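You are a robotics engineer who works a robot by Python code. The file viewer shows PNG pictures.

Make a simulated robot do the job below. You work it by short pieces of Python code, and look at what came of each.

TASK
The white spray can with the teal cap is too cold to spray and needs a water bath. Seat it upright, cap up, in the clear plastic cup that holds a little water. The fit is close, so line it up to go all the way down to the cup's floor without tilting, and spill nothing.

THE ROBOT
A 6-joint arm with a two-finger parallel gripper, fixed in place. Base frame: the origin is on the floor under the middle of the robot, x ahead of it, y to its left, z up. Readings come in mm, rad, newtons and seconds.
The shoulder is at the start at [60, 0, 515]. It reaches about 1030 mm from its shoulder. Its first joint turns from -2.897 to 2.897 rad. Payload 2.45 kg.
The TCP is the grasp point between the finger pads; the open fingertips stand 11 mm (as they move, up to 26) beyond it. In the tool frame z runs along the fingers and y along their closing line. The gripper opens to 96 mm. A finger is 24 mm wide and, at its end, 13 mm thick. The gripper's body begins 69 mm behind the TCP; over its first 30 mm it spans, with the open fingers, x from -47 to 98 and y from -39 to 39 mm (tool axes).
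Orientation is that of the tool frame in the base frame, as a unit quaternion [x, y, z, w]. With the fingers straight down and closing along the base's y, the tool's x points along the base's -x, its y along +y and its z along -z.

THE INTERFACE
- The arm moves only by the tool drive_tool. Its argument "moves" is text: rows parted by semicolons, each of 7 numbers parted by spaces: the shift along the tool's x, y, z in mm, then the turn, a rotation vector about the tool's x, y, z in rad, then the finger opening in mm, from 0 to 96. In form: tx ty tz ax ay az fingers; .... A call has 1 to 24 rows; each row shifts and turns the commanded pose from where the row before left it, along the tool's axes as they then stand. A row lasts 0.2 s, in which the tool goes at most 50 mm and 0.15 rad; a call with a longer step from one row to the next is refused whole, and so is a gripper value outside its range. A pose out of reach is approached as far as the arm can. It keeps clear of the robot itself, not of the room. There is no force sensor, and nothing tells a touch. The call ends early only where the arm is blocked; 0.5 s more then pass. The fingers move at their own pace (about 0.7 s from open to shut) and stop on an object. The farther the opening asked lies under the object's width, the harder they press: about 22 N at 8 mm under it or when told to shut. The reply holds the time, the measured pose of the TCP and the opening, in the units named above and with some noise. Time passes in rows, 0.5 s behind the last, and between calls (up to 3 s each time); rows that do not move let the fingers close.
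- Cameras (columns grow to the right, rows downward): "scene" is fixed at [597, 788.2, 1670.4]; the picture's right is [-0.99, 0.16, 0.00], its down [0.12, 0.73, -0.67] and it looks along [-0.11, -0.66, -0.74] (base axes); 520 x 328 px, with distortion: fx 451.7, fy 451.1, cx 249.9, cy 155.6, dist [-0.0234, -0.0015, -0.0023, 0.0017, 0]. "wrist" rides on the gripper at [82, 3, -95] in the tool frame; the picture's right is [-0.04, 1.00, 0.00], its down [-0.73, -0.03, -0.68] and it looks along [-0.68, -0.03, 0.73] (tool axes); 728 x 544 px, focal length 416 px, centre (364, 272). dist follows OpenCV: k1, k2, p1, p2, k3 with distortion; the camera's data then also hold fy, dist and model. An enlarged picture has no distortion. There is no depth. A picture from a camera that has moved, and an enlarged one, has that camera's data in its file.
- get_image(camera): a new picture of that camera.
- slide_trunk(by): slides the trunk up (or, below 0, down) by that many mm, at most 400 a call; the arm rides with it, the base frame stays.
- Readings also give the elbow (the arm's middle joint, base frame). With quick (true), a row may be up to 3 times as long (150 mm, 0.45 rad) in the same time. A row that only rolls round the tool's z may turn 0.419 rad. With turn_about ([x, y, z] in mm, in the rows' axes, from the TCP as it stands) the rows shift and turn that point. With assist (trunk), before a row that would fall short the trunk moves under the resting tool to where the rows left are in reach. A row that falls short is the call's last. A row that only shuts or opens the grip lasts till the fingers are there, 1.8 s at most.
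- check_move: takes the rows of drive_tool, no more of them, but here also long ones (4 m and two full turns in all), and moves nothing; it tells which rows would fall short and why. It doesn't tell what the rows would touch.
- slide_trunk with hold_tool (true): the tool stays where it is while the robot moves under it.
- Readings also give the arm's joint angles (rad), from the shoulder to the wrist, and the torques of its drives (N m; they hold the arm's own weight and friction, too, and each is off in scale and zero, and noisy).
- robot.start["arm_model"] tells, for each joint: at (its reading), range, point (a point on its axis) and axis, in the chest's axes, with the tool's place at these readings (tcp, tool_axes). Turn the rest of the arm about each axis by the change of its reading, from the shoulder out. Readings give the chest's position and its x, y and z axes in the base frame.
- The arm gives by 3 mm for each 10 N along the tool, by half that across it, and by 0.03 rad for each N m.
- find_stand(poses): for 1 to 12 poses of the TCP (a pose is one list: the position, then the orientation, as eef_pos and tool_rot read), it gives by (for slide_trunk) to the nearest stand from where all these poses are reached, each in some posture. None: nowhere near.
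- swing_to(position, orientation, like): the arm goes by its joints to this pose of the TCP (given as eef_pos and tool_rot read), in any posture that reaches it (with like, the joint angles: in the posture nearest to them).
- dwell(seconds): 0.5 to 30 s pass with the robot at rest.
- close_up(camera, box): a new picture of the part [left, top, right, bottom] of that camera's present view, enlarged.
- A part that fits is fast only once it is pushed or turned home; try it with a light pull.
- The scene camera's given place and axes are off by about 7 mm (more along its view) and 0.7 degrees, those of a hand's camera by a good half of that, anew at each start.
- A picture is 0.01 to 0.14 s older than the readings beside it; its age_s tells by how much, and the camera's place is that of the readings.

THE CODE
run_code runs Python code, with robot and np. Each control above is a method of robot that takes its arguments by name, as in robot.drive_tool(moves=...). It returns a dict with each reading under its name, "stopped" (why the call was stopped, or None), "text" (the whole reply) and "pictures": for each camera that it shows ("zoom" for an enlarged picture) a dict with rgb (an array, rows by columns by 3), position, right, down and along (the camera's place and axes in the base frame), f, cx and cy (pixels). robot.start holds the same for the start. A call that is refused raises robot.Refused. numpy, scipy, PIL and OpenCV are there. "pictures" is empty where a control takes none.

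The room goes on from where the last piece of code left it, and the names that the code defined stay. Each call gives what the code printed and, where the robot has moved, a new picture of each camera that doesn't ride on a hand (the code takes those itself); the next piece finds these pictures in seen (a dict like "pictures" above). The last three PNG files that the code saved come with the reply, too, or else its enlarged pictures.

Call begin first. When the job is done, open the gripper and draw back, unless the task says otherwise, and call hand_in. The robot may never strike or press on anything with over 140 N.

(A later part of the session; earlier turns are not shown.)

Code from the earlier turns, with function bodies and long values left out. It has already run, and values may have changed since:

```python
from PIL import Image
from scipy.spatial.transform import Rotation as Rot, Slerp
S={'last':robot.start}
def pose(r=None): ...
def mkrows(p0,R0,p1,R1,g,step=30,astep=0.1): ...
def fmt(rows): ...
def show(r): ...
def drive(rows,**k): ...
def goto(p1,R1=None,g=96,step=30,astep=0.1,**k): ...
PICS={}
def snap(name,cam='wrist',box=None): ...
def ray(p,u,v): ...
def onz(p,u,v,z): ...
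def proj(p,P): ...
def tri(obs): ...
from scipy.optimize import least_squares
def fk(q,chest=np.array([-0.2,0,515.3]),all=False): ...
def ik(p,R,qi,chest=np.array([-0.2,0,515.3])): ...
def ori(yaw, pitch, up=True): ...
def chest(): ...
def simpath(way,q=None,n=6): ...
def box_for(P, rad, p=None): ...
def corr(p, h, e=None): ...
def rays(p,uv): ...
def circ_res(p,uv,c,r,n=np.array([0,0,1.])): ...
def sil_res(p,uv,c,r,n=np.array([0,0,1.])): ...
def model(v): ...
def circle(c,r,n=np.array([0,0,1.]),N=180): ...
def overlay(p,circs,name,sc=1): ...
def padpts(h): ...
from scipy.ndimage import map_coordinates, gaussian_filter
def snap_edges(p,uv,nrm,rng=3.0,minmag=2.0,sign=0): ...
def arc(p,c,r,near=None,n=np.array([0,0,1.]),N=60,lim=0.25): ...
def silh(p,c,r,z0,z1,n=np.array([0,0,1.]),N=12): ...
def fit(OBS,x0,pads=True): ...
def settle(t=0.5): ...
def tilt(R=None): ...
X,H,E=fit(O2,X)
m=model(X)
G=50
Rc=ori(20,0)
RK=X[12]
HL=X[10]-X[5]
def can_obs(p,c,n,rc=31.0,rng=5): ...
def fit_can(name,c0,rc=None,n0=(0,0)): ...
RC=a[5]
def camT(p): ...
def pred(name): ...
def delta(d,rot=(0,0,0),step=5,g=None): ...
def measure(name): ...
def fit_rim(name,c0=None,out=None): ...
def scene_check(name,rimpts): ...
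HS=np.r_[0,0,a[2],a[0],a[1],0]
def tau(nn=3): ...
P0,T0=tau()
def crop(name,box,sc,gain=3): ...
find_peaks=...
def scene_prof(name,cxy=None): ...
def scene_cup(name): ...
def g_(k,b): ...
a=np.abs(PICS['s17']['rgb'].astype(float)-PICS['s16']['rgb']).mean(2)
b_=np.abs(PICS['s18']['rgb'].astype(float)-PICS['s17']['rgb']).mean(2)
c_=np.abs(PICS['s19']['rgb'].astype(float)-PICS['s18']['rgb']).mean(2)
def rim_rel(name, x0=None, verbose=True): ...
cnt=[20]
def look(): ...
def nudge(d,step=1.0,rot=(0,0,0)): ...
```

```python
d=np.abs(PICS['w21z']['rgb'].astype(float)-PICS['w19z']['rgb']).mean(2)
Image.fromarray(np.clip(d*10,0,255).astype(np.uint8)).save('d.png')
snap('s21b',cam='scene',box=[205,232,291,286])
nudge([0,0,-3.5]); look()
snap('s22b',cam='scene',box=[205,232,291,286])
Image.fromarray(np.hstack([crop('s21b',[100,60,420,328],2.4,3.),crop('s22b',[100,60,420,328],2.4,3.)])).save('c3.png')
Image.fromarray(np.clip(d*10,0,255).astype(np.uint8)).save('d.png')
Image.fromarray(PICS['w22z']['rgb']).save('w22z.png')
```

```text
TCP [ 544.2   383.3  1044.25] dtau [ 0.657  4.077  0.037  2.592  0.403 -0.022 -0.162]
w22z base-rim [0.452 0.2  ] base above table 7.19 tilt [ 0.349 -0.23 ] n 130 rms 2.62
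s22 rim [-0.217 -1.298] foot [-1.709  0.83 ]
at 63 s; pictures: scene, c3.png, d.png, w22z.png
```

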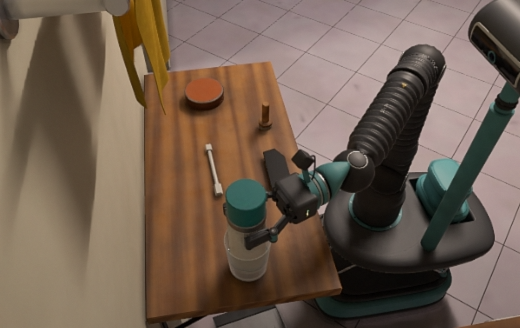

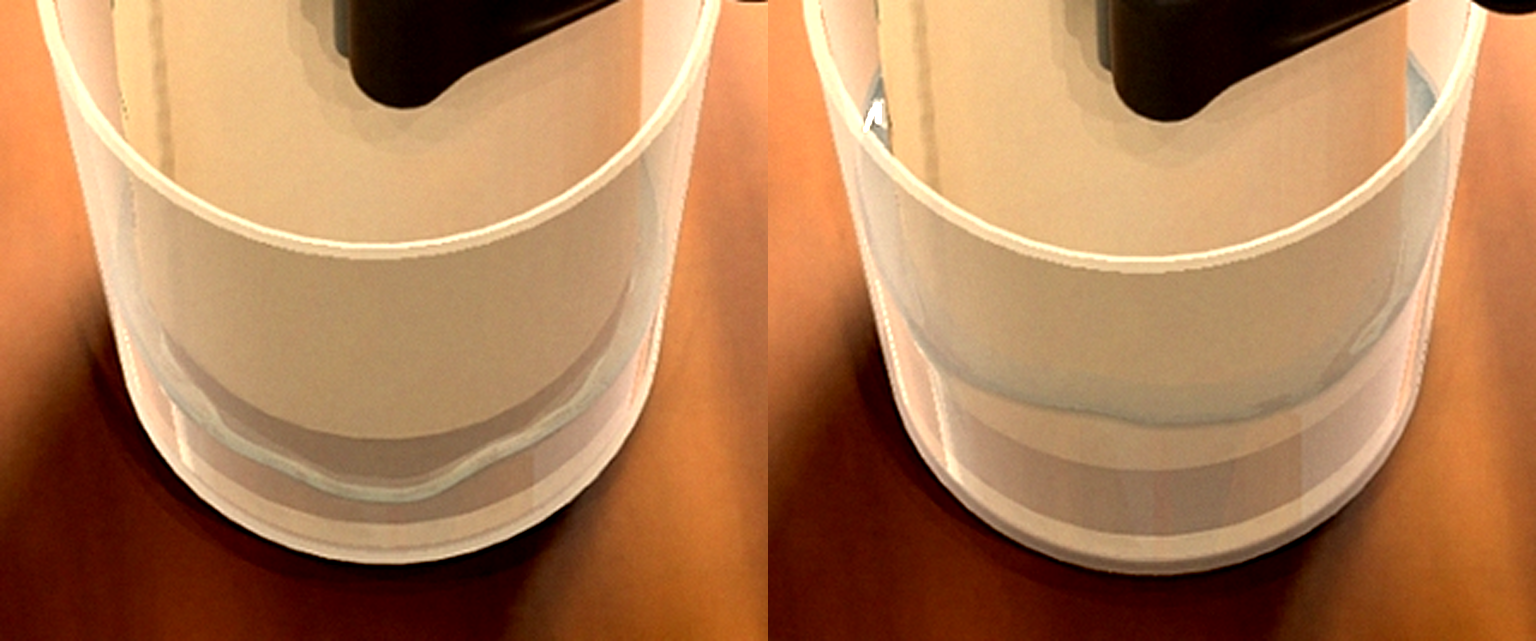

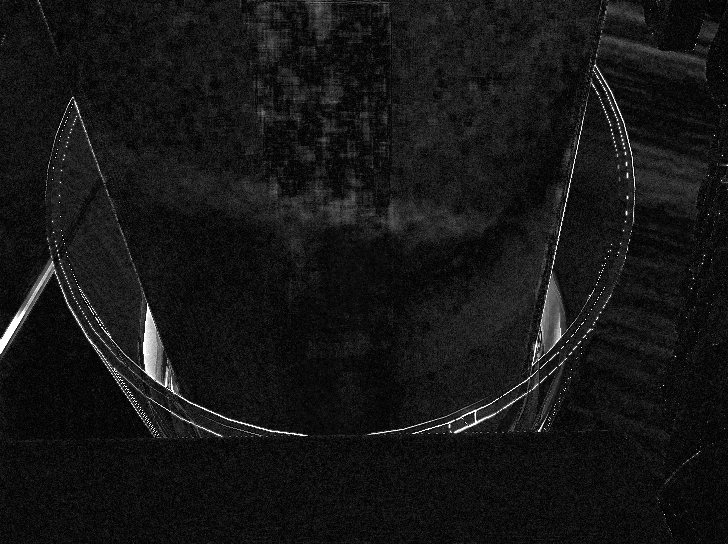

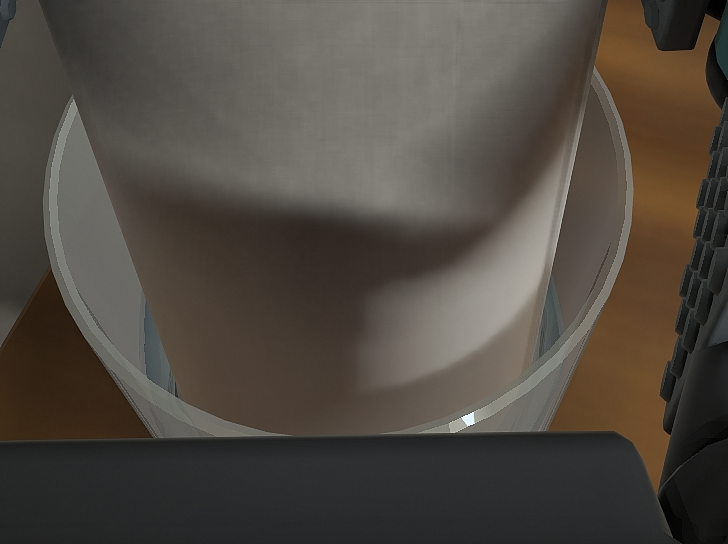

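```python
def rim_rel(name,verbose=True):
    # all in the camera's own frame, against the can as gripped
    p=corr(PICS[name],H); pw=corr(PICS[name[:-1]],H); cc,nn=pred(name[:-1]); bb=cc-HL*nn
    im=gaussian_filter(p['rgb'].astype(float).mean(2),0.8); rb=X[3]-0.75
    best=None
    for z0 in (82,84,86,88):
        x=bb+nn*z0-[0.6,0.2,0]
        for it in range(3):
            uv,nr=arc(p,x,rb,N=240,n=nn); o,d=rays(p,uv); uw=proj(pw,o+d*100)
            k=(sil_res(p,uv,cc,RK,nn)>12)&(uw[:,1]<480)&(uw[:,0]>228)&(uw[:,0]<498)
            w=0.72*p['f']/np.dot(x-p['position'],p['along']); pts=[]; s=np.arange(-7,7.01,0.2)
            for a,q in zip(uv[k],nr[k]):
                f=lambda t: map_coordinates(im,[a[1]+t*q[1],a[0]+t*q[0]],order=1)
                s1=f(s+w-1.5)-f(s+w+1.5); s2=f(s-w+1.5)-f(s-w-1.5); sc=np.sqrt(np.maximum(s1,0)*np.maximum(s2,0)); i=np.argmax(sc)
                if 0<i<len(s)-1 and sc[i]>4: pts.append(a+s[i]*q)
            if len(pts)<10: break
            sol=least_squares(lambda x:circ_res(p,pts,x,rb,nn),x,loss='cauchy',f_scale=0.7); x=sol.x
        if len(pts)<10: continue
        good=int((np.abs(sol.fun)<1).sum())
        if best is None or good>best[0]: best=(good,len(pts),x)
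    x=best[2]; depth=(x-bb)@nn
    print(name,'axis-rim',(bb+nn*depth-x)[:2],'base above cup foot',round(X[2]-X[5]-depth,2),'tilt',np.degrees(nn[:2]),'good',best[:2])
    return X[2]-X[5]-depth
for k in ['w19z','w21z','w22z']: rim_rel(k)
for i in range(2):
    nudge([0,0,-2]); look()
c,n,base=measure('w%d'%cnt[0])
```

```text
w19z axis-rim [-0.105  0.267] base above cup foot 7.28 tilt [ 0.058 -0.077] good (71, 88)
w21z axis-rim [-0.05   0.253] base above cup foot 7.43 tilt [ 0.225 -0.1  ] good (67, 89)
w22z axis-rim [0.182 0.069] base above cup foot 7.28 tilt [ 0.349 -0.23 ] good (70, 89)
TCP [ 544.2  381.7 1046.9] dtau [ 0.812  5.777  0.197  3.917  0.518 -0.022 -0.152]
w23z axis-rim [ 0.236 -0.06 ] base above cup foot 6.85 tilt [ 0.39  -0.265] good (72, 88)
s23 rim [-0.111 -1.305] foot [-1.629  0.791]
TCP [ 542.8   381.45 1045.15] dtau [ 0.612  6.827  0.057  5.067  0.733 -0.087 -0.092]
w24z axis-rim [-0.115 -0.131] base above cup foot 6.59 tilt [ 0.133 -0.414] good (73, 88)
s24 rim [-0.002 -1.242] foot [-1.61   0.774]
w24 ltop c [ 544.532  382.238 1059.119] tilt deg [ 0.034 -0.416] rcap 31.29 base [544.44  383.353 905.546] rms 0.27 {'ltop': 35, 'sil': 49, 'cap': 18}
   base-cup [0.07  0.987 4.721]
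at 66 s; pictures: scene, w24z.png, s24.png, w24.png
```

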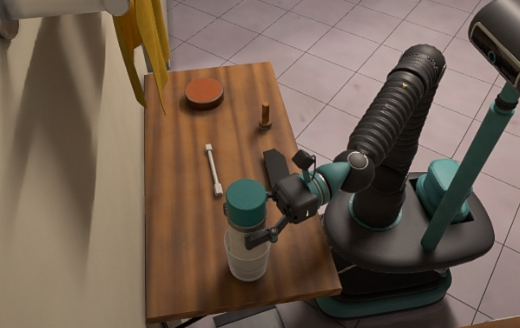

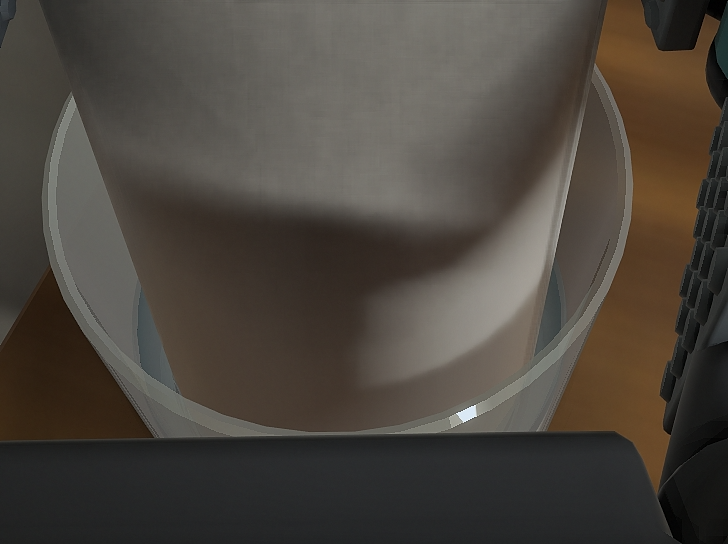

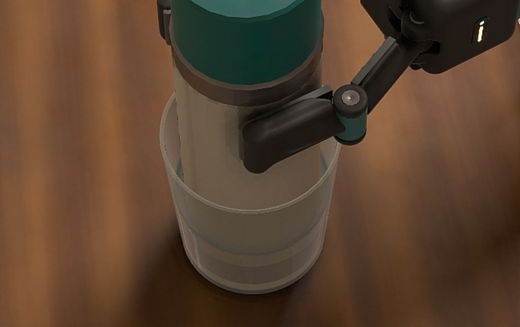

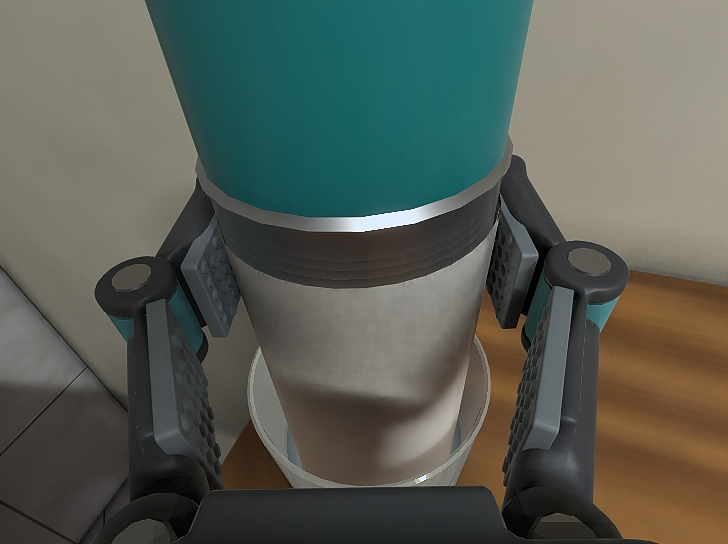

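```python
import io, contextlib
def depth(i):
    with contextlib.redirect_stdout(io.StringIO()):
        cc,nn=pred('w%d'%i); x=fit_can('w%d'%i,cc,RC,nn[:2]); h=rim_rel('w%dz'%i)
    slip=(x[:3]-cc)@nn
    print(i,'base above cup foot %.2f (as gripped %.2f, slip in grip %.2f)'%(h+slip,h,slip),'can tilt',np.degrees(x[3:5]))
for i in (19,21,22,23,24): depth(i)
snap('sa',cam='scene',box=[205,232,291,286])
robot.dwell(seconds=5); look(); depth(cnt[0])
snap('sb',cam='scene',box=[205,232,291,286])
Image.fromarray(np.hstack([crop('sa',[100,60,420,328],2.4,3.),crop('sb',[100,60,420,328],2.4,3.)])).save('c3.png')
for k in ('s20','s21b','s22b','sa','sb'): scene_prof(k)
```

```text
19 base above cup foot 7.36 (as gripped 7.28, slip in grip 0.08) can tilt [-0.056 -0.099]
21 base above cup foot 7.44 (as gripped 7.43, slip in grip 0.01) can tilt [ 0.119 -0.12 ]
22 base above cup foot 7.37 (as gripped 7.28, slip in grip 0.08) can tilt [ 0.232 -0.245]
23 base above cup foot 6.98 (as gripped 6.85, slip in grip 0.13) can tilt [ 0.27  -0.286]
24 base above cup foot 6.75 (as gripped 6.59, slip in grip 0.16) can tilt [ 0.034 -0.416]
TCP [ 543.1  382.1 1044.3] dtau [ 0.512  5.817 -0.048  4.287  0.633 -0.102 -0.152]
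w25z axis-rim [-0.042 -0.066] base above cup foot 5.77 tilt [ 0.223 -0.399] good (72, 88)
s25 rim [ 0.01  -1.322] foot [-1.603  0.702]
25 base above cup foot 5.97 (as gripped 5.77, slip in grip 0.20) can tilt [ 0.177 -0.402]
s20 k 0.491 [(-9.8, 30.1), (-9.0, 23.9), (-8.2, 1.8), (-7.5, 24.4), (-6.7, 1.3), (8.45, 1.4), (11.1, 3.8), (12.0, 2.2), (12.7, 4.3), (13.95, 4.4), (20.75, 9.7), (29.1, 1.3), (29.9, 18.1), (33.35, 23.6), (35.3, 40.4), (36.25, 4.5), (37.6, 3.0)]
s21b k 0.491 [(-10.85, 30.4), (-10.15, 24.8), (-8.6, 21.2), (17.1, 14.0), (23.8, 6.6), (25.85, 8.0), (29.1, 15.2), (32.0, 5.2), (32.9, 10.2), (34.5, 73.3), (35.45, 4.1), (36.9, 4.4), (38.8, 3.0)]
s22b k 0.491 [(-8.95, 30.0), (-8.2, 25.1), (-6.6, 20.9), (9.65, 1.6), (13.9, 2.4), (15.8, 4.0), (21.5, 9.2), (30.7, 17.6), (34.1, 22.2), (35.2, 2.1), (36.05, 40.7), (37.0, 5.5), (38.35, 2.8)]
sa k 0.491 [(-9.05, 30.4), (-8.2, 25.9), (-6.8, 20.1), (9.75, 2.2), (14.9, 3.4), (15.95, 6.4), (21.7, 8.7), (30.85, 17.2), (31.75, 1.5), (34.05, 21.8), (35.15, 2.3), (36.0, 42.3), (37.1, 4.2), (38.25, 3.0)]
sb k 0.491 [(-9.1, 31.5), (-8.25, 25.9), (-6.8, 22.2), (19.3, 12.4), (21.4, 4.1), (25.2, 3.8), (25.95, 3.0), (31.15, 16.6), (32.65, 1.6), (34.0, 23.3), (35.05, 2.2), (35.95, 40.6), (37.55, 4.5)]
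at 72 s; pictures: scene, s25.png, sb.png, c3.png
```

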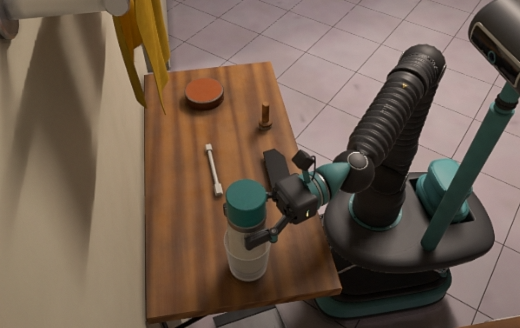

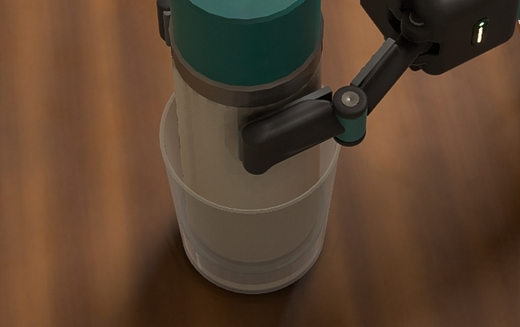

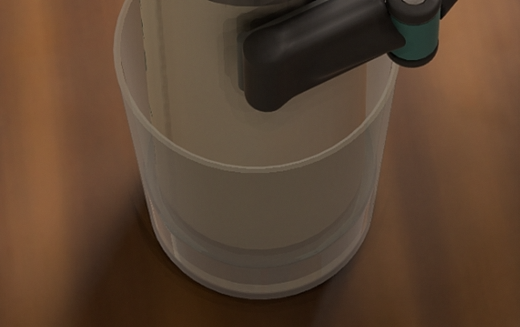

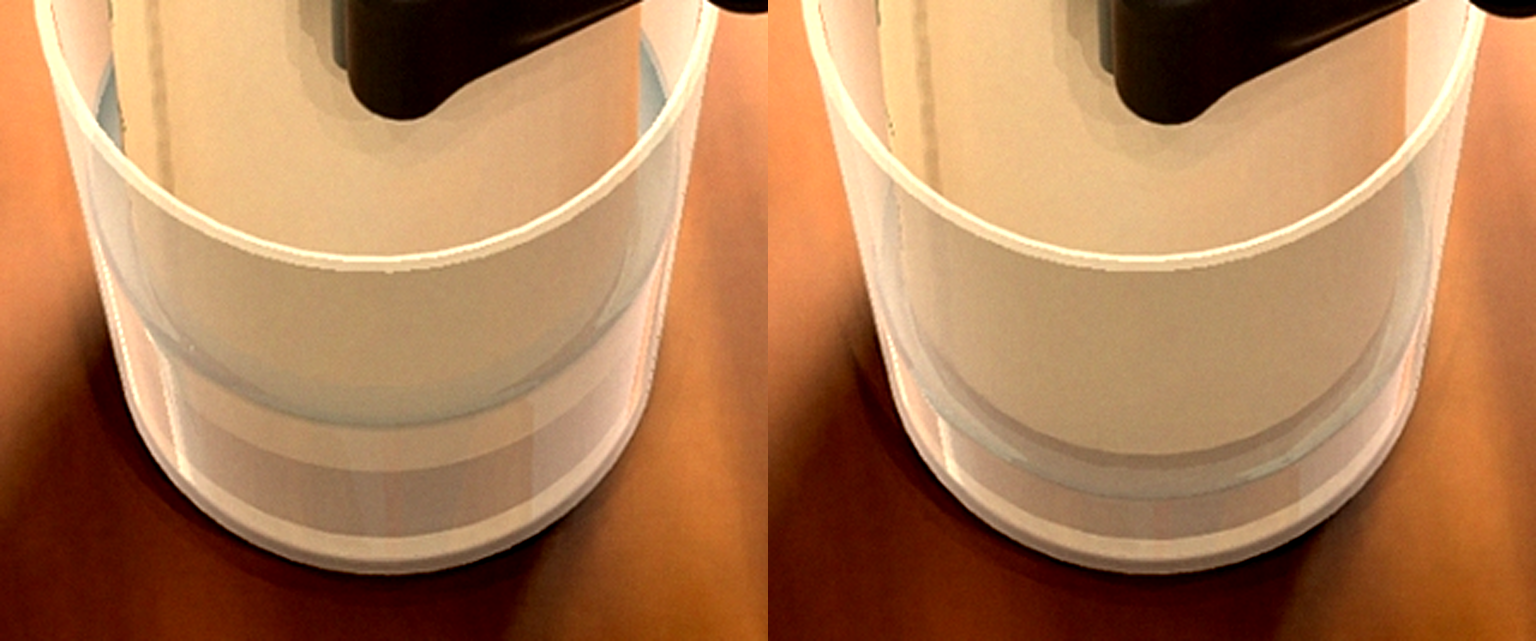

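```python
def look2():
    cnt[0]+=1; i=cnt[0]
    P,T=tau(2)
    snap('w%d'%i); snap('w%dz'%i,box=[230,330,530,510]); snap('s%d'%i,cam='scene',box=[205,232,291,286])
    print('t',S['last']['t'],'TCP',P,'dtau',(T-T0)[[0,1,3,4,5,6]],end='  '); depth(i); return T-T0
nudge([-0.2,0.5,-1.5],rot=(np.radians(-0.2),np.radians(-0.1),0))
for k in range(4):
    robot.dwell(seconds=5); dT=look2()
    if dT[3]<5.5 and k<3: nudge([0,0,-1.2])
Image.fromarray(np.vstack([np.hstack([crop('s%d'%(cnt[0]-3+2*a+b),[100,60,420,328],2,3.) for b in (0,1)]) for a in (0,1)])).save('c3.png')
```

```text
t 79.1 TCP [ 543.2  381.  1044.3] dtau [ 0.117  7.787  5.357  0.893 -0.332 -0.022]  26 base above cup foot 5.26 (as gripped 5.03, slip in grip 0.23) can tilt [-0.115 -0.183]
t 85.7 TCP [ 542.8  380.5 1043.9] dtau [ 0.107  7.707  6.002  0.953 -0.352 -0.062]  27 base above cup foot 4.88 (as gripped 4.61, slip in grip 0.27) can tilt [-0.18  -0.474]
t 91.8 TCP [ 542.8  380.5 1043.8] dtau [ 0.097  7.957  5.617  0.928 -0.297 -0.067]  28 base above cup foot 4.83 (as gripped 4.55, slip in grip 0.29) can tilt [-0.162 -0.452]
t 97.8 TCP [ 543.7  382.6 1043.2] dtau [ 0.127  7.817  5.712  0.933 -0.287 -0.072]  29 base above cup foot 4.80 (as gripped 4.50, slip in grip 0.29) can tilt [-0.15  -0.425]
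at 98 s; pictures: scene, w29z.png, s29.png, c3.png
```

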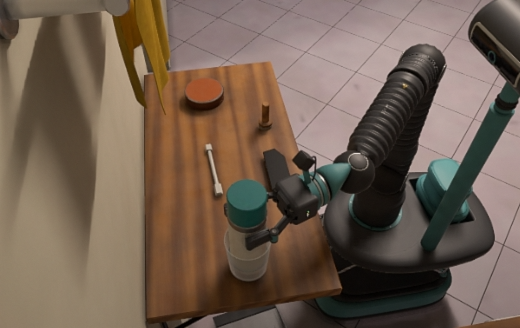

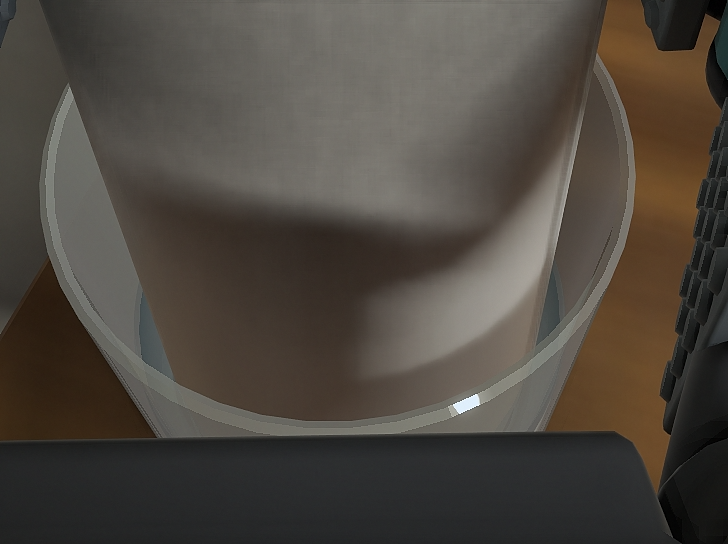

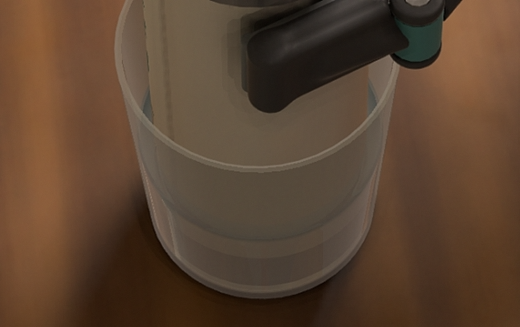

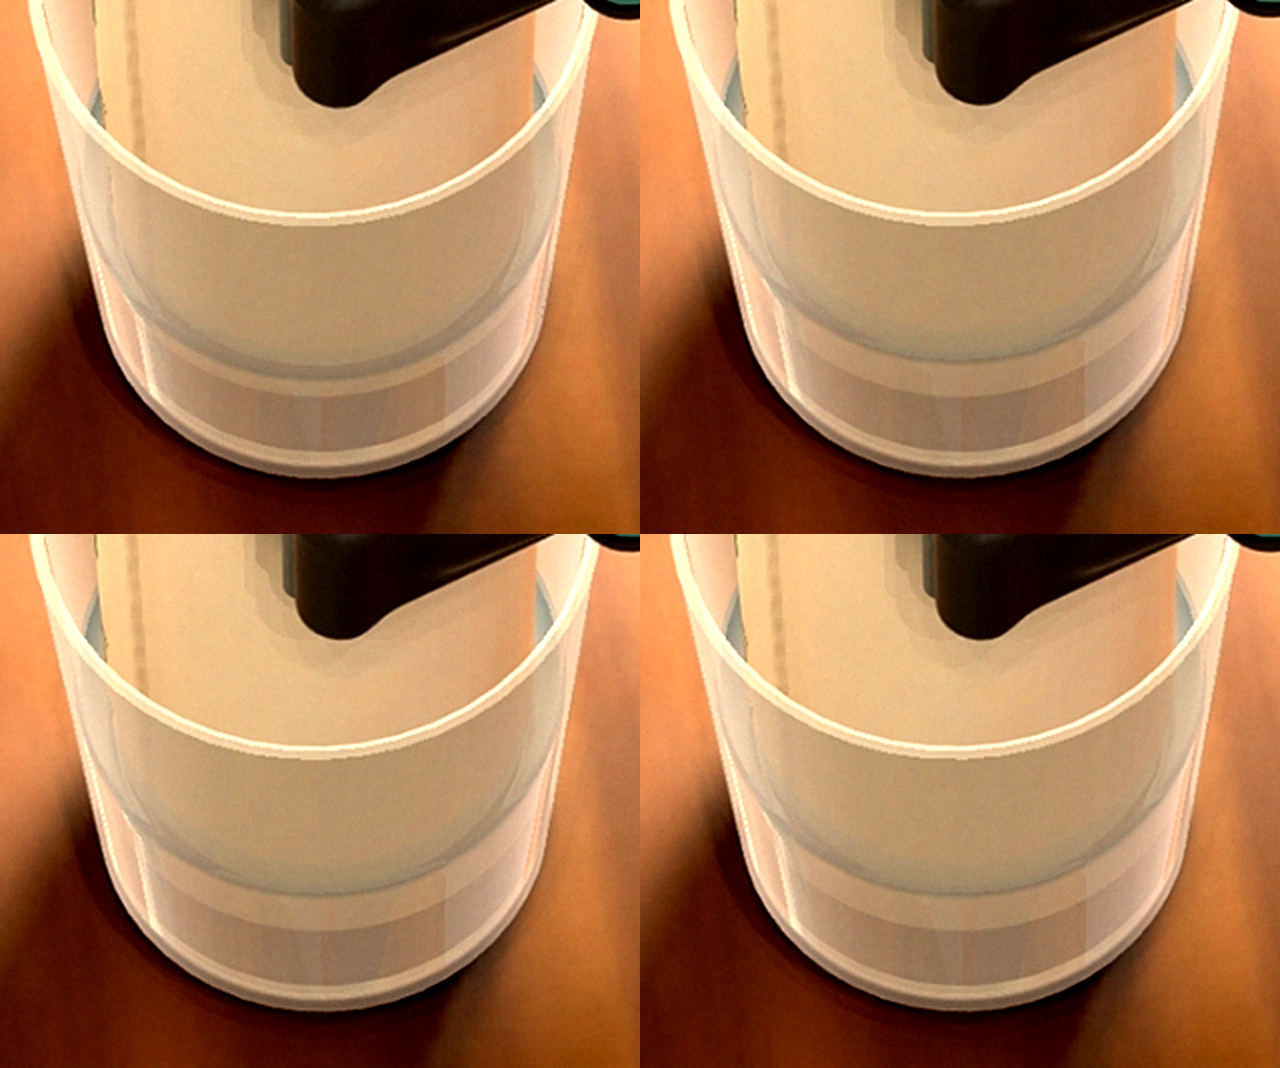

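```python
nudge([0.2,0.5,-2.5])
for k in range(3):
    robot.dwell(seconds=4); dT=look2()
```

```text
t 103.7 TCP [ 543.4  382.7 1043.1] dtau [ 0.077 10.712  8.007  1.423 -0.437 -0.027]  30 base above cup foot 4.71 (as gripped 4.38, slip in grip 0.32) can tilt [-0.353 -0.208]
t 108.7 TCP [ 543.3   382.7  1043.05] dtau [-0.033 10.577  7.837  1.338 -0.422  0.013]  31 base above cup foot 4.59 (as gripped 4.26, slip in grip 0.33) can tilt [-0.328 -0.16 ]
t 113.7 TCP [ 543.2  382.8 1043.1] dtau [ 0.182 10.592  7.917  1.388 -0.412 -0.022]  32 base above cup foot 4.59 (as gripped 4.26, slip in grip 0.32) can tilt [-0.164 -0.21 ]
at 114 s; pictures: scene, w32.png, w32z.png, s32.png
```

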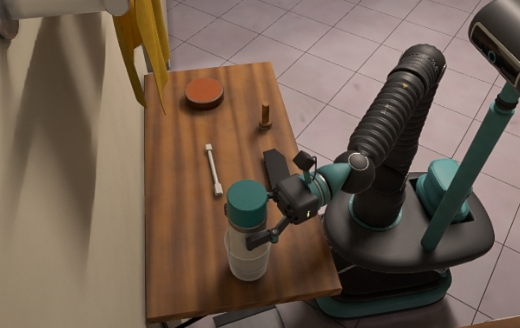

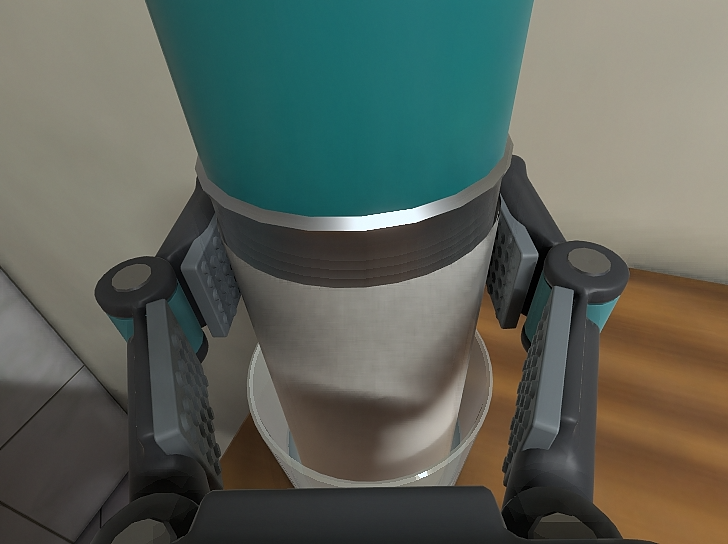

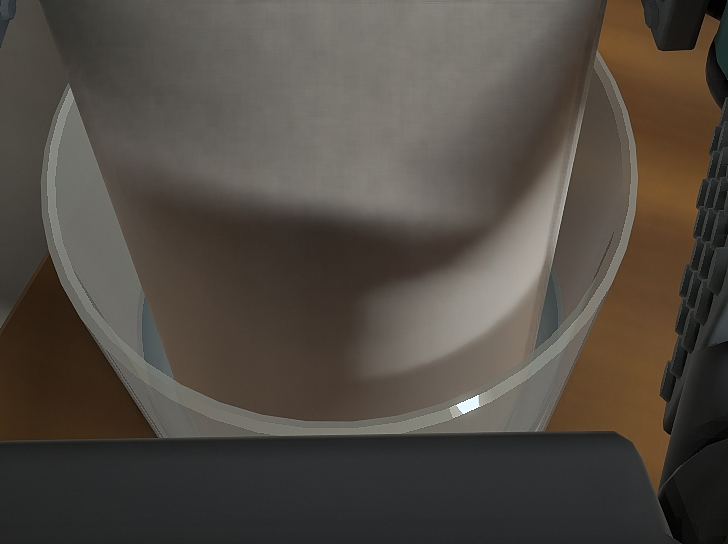

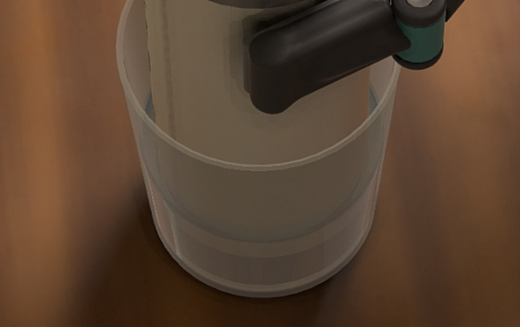

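```python
nudge([0,0,3.5]); dT=look2()
if dT[3]>3.2:
    nudge([0,0,min(2.5,(dT[3]-2.4)/1.1)]); dT=look2()
```

```text
t 115.7 TCP [ 543.75  382.35 1043.15] dtau [-0.598  6.132  3.707  0.763 -0.447  0.063]  33 base above cup foot 4.59 (as gripped 4.27, slip in grip 0.32) can tilt [-0.133  0.007]
t 117.3 TCP [ 544.1  382.  1043.2] dtau [-0.543  4.867  3.052  0.643 -0.467  0.118]  34 base above cup foot 4.57 (as gripped 4.25, slip in grip 0.31) can tilt [0.028 0.199]
at 117 s; pictures: scene, w34.png, w34z.png, s34.png
```

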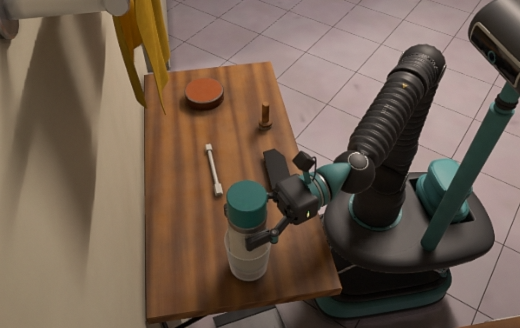

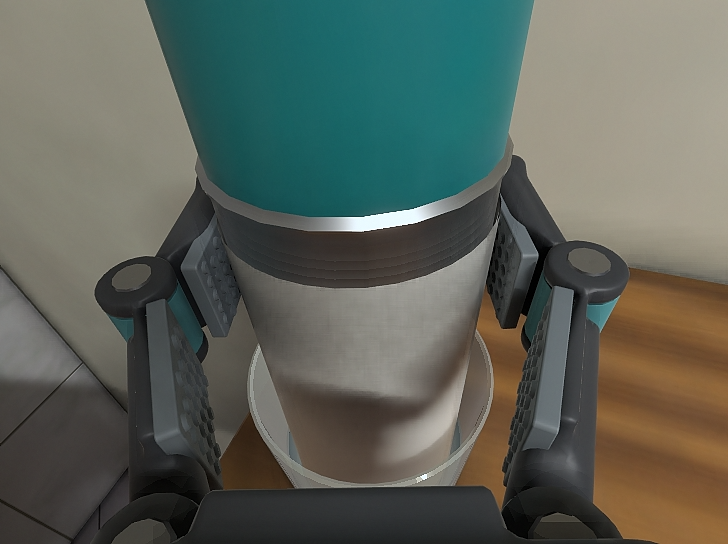

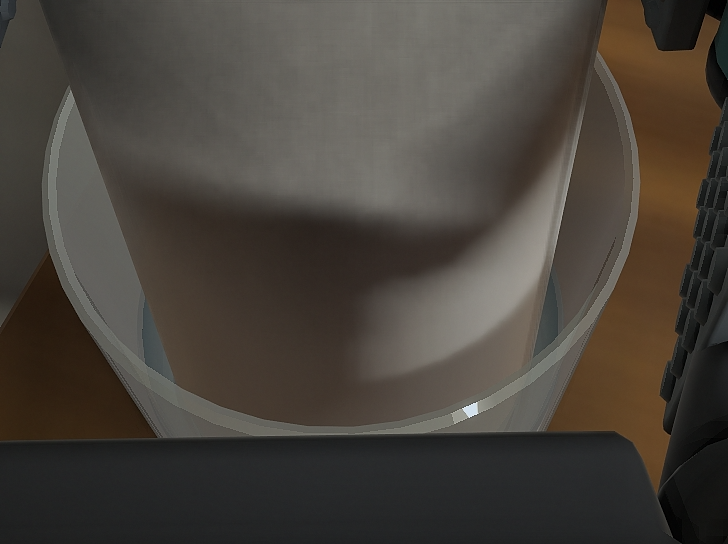

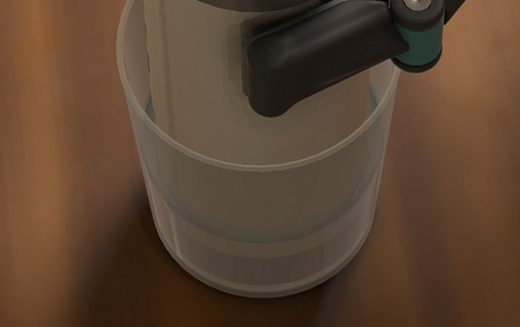

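```python
drive([[0,0,0,0,0,0,60],[0,0,0,0,0,0,66],[0,0,0,0,0,0,74],[0,0,0,0,0,0,96]]); settle(1)
snap('w40'); cc,nn=pred('w40'); fit_can('w40',cc,RC,nn[:2]);
snap('s40',cam='scene',box=[170,160,330,290]);
```

```text
t 118.6 pos [543.8, 383.7, 1041.1] rot [0.696, 0.124, 0.696, -0.123] grip 95.7 stopped None
   q [-0.838, -0.033, 0.0, 1.682, -1.716, 0.49, -1.408] tau [-0.1, -13.49, -0.27, -8.94, -0.5, 0.2, 0.02] elbow [75.8, 18.7, 1031.7] trunk [-150.0, 0.0]
t 119.6 pos [543.8, 383.7, 1041.1] rot [0.696, 0.125, 0.696, -0.123] grip 95.7 stopped None
   q [-0.838, -0.033, 0.0, 1.682, -1.716, 0.49, -1.408] tau [0.04, -13.6, 0.01, -8.84, -0.46, 0.24, 0.05] elbow [75.8, 18.7, 1031.7] trunk [-150.0, 0.0]
w40 ltop c [ 544.011  382.769 1059.042] tilt deg [-0.043  0.242] rcap 31.29 base [544.126 382.12  905.466] rms 0.43 {'ltop': 36, 'sil': 49, 'cap': 16}
at 120 s; pictures: scene, w40.png, s40.png
```

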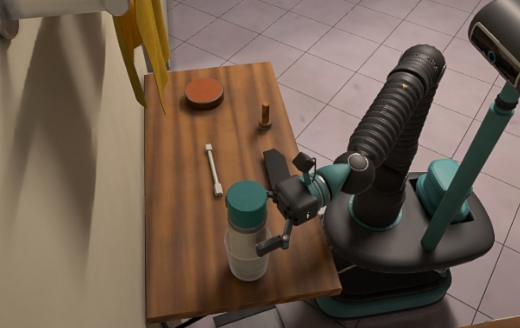

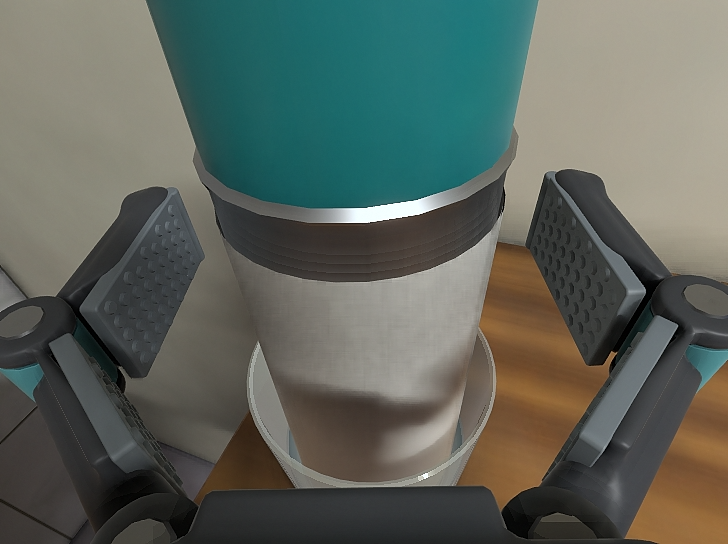

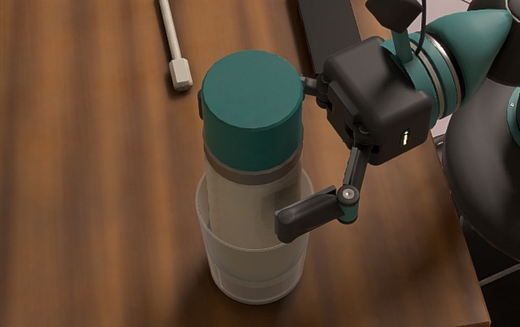

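```python
tp,tR=pose(); fw=tR.apply([0,0,1])
goto(tp-70*fw+[0,0,5],Rc,g=96,step=10)
goto(tp-145*fw+[0,0,30],Rc,g=96,step=20); settle(6)
p=snap('w41'); z=snap('w41z',box=box_for(np.array([543,382,955.]),70))
cxy=np.array([543.5,382.5])
circs=[(np.r_[cxy,X[2]],X[3]),(np.r_[cxy,X[5]],X[4]),(np.r_[cxy,X[10]+4.6],RK),(np.r_[cxy,X[8]+4.6],X[9])]
im=overlay(corr(p,H),circs,None)
Image.fromarray(np.hstack([p['rgb'],im])).save('w41o.png')
snap('s41',cam='scene',box=[170,160,330,290]);
```

```text
t 121.7 pos [476.9, 357.9, 1044.8] rot [0.695, 0.122, 0.697, -0.127] grip 95.7 stopped None
   q [-0.93, -0.18, 0.0, 1.82, -1.686, 0.583, -1.431] tau [0.24, -9.91, -0.17, -8.94, -0.65, 0.09, 0.06] elbow [39.2, -28.8, 1031.7] trunk [-150.0, 0.0]
t 122.9 pos [408.4, 333.0, 1072.0] rot [0.696, 0.121, 0.697, -0.12] grip 95.7 stopped None
   q [-1.075, -0.312, 0.0, 1.859, -1.546, 0.73, -1.607] tau [0.21, -5.29, 0.03, -8.96, -0.62, -0.07, -0.01] elbow [19.0, -76.7, 1024.4] trunk [-150.0, 0.0]
t 128.9 pos [408.8, 333.1, 1071.9] rot [0.696, 0.122, 0.698, -0.12] grip 95.7 stopped None
   q [-1.073, -0.311, 0.0, 1.857, -1.546, 0.73, -1.607] tau [-0.01, -5.69, -0.28, -8.67, -0.73, -0.03, 0.03] elbow [18.3, -77.8, 1022.7] trunk [-150.0, 0.0]
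at 129 s; pictures: scene, w41z.png, w41o.png, s41.png
```

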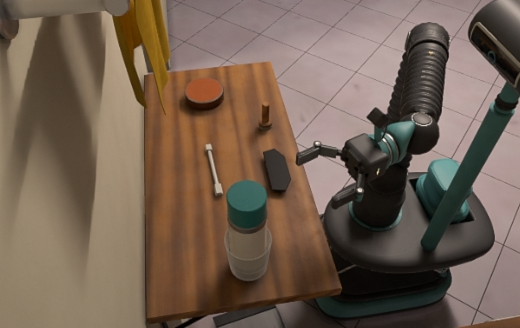

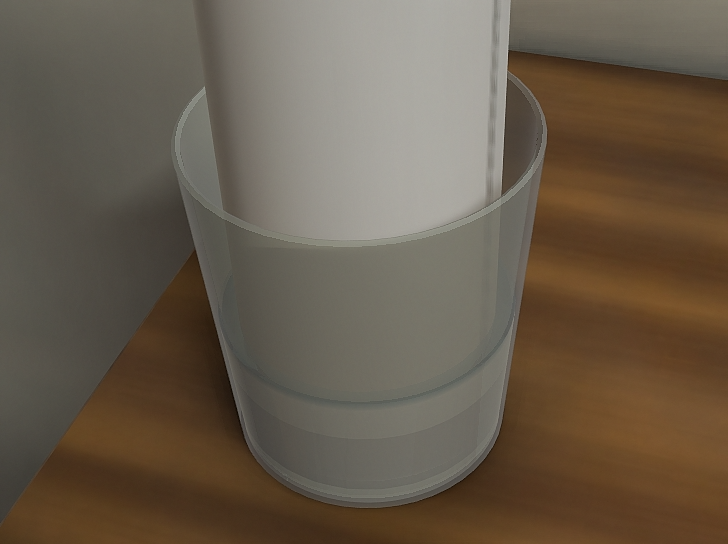

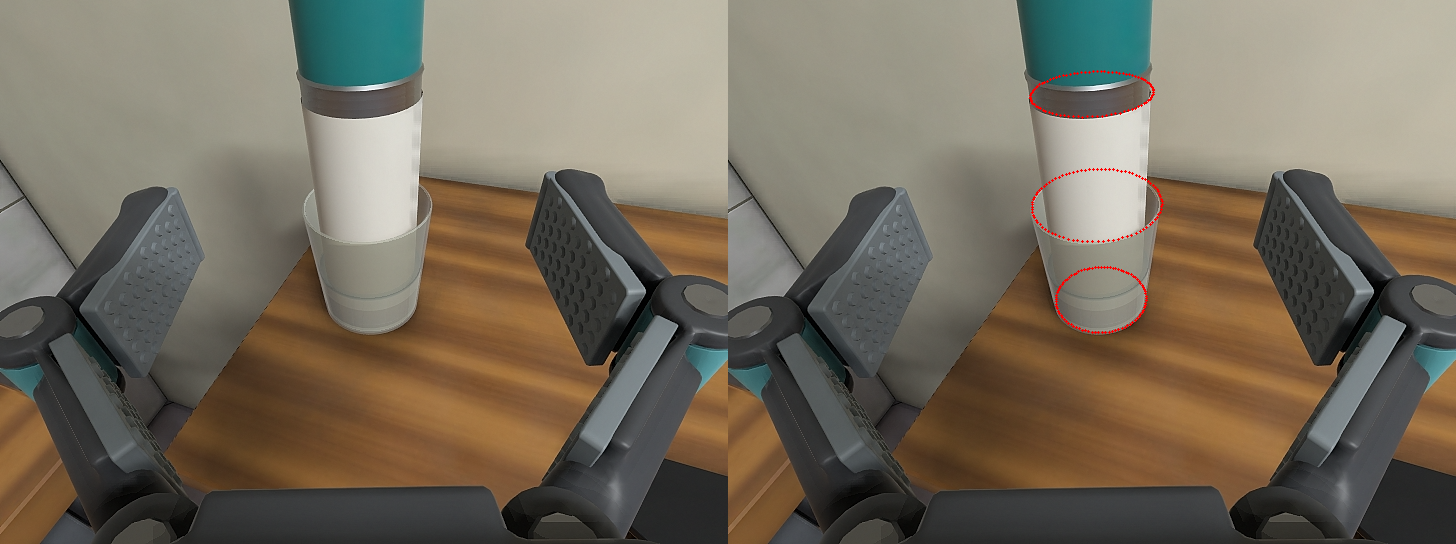

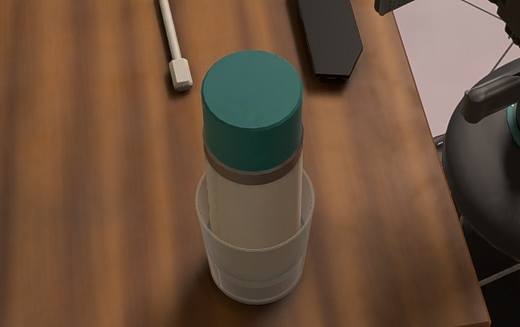

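```python
def final(name):
    p=corr(PICS[name],H); x=np.array([543.5,383,X[5],543.5,383,4.6,0,0])
    for it in range(3):
        nn=np.array([x[6],x[7],1]); nn/=np.linalg.norm(nn); b=np.array([x[3],x[4],x[2]+x[5]]); rg=2.5 if it==0 else 1.5
        uv,nr=arc(p,np.r_[x[:2],x[2]+X[2]-X[5]],X[3],near=True,lim=-0.15,N=120); e1=snap_edges(p,uv,nr,rng=1.2,minmag=3,sign=-1)
        e2=snap_edges(p,*arc(p,x[:3],X[4],near=True,lim=0.4,N=120),rng=rg,minmag=3)
        e3=snap_edges(p,*arc(p,b+HL*nn,RK,near=True,lim=0.4,n=nn,N=120),rng=rg,minmag=8)
        e4=snap_edges(p,*silh(p,b,RK,100,145,n=nn),rng=rg,minmag=4)
        def f(x):
            nn=np.array([x[6],x[7],1]); nn/=np.linalg.norm(nn); b=np.array([x[3],x[4],x[2]+x[5]])
            return np.r_[circ_res(p,e1,np.r_[x[:2],x[2]+X[2]-X[5]],X[3]),circ_res(p,e2,x[:3],X[4]),circ_res(p,e3,b+HL*nn,RK,nn),sil_res(p,e4,b,RK,nn),(x[3:5]-x[:2])*10,x[6]*200]
        x=least_squares(f,x,loss='soft_l1',f_scale=0.3,x_scale='jac').x
    print(name,'cup',x[:3],'can base above table %.2f'%x[5],'tilt',np.degrees(x[6:]))
final('w41')
settle(20); snap('w42'); final('w42'); z2=snap('w42z',box=box_for(np.array([543,382,955.]),70))
snap('s42',cam='scene',box=[170,160,330,290])
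d=np.abs(PICS['s42']['rgb'].astype(float)-PICS['s41']['rgb']).mean(2)
Image.fromarray(np.hstack([PICS['s42']['rgb'],np.repeat(np.clip(d*10,0,255).astype(np.uint8)[...,None],3,2)])).save('d.png')
```

```text
w41 cup [542.762 383.288 899.41 ] can base above table 4.57 tilt [0.457 0.284]
t 148.9 pos [408.8, 333.1, 1071.9] rot [0.696, 0.122, 0.698, -0.12] grip 95.7 stopped None
   q [-1.073, -0.311, 0.0, 1.857, -1.546, 0.73, -1.607] tau [-0.18, -5.67, 0.01, -8.75, -0.68, -0.01, 0.04] elbow [18.3, -77.8, 1022.7] trunk [-150.0, 0.0]
w42 cup [542.739 383.288 899.431] can base above table 4.51 tilt [0.48  0.291]
at 149 s; pictures: scene, w42z.png, s42.png, d.png
```

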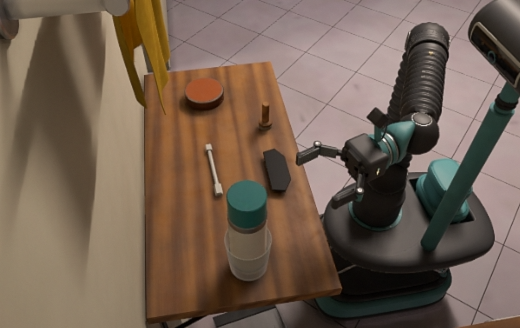

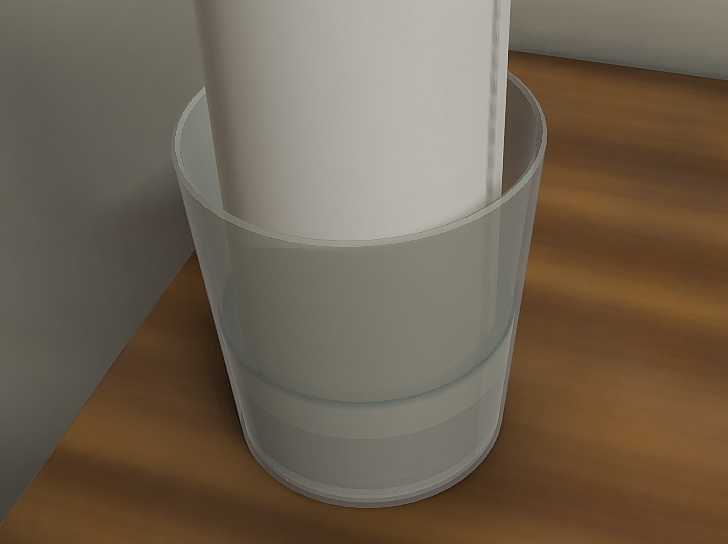

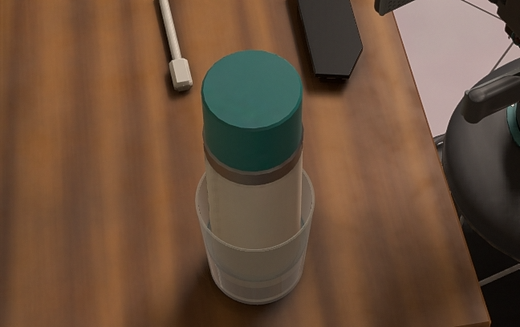

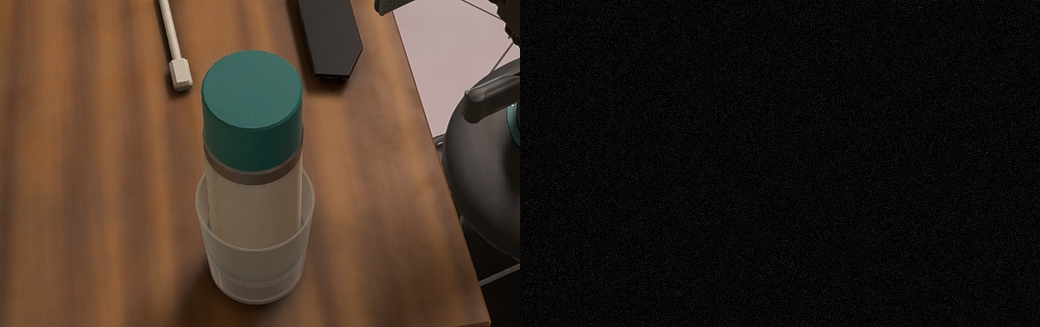

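Request:
hand_in()

```text
Handed in.
```

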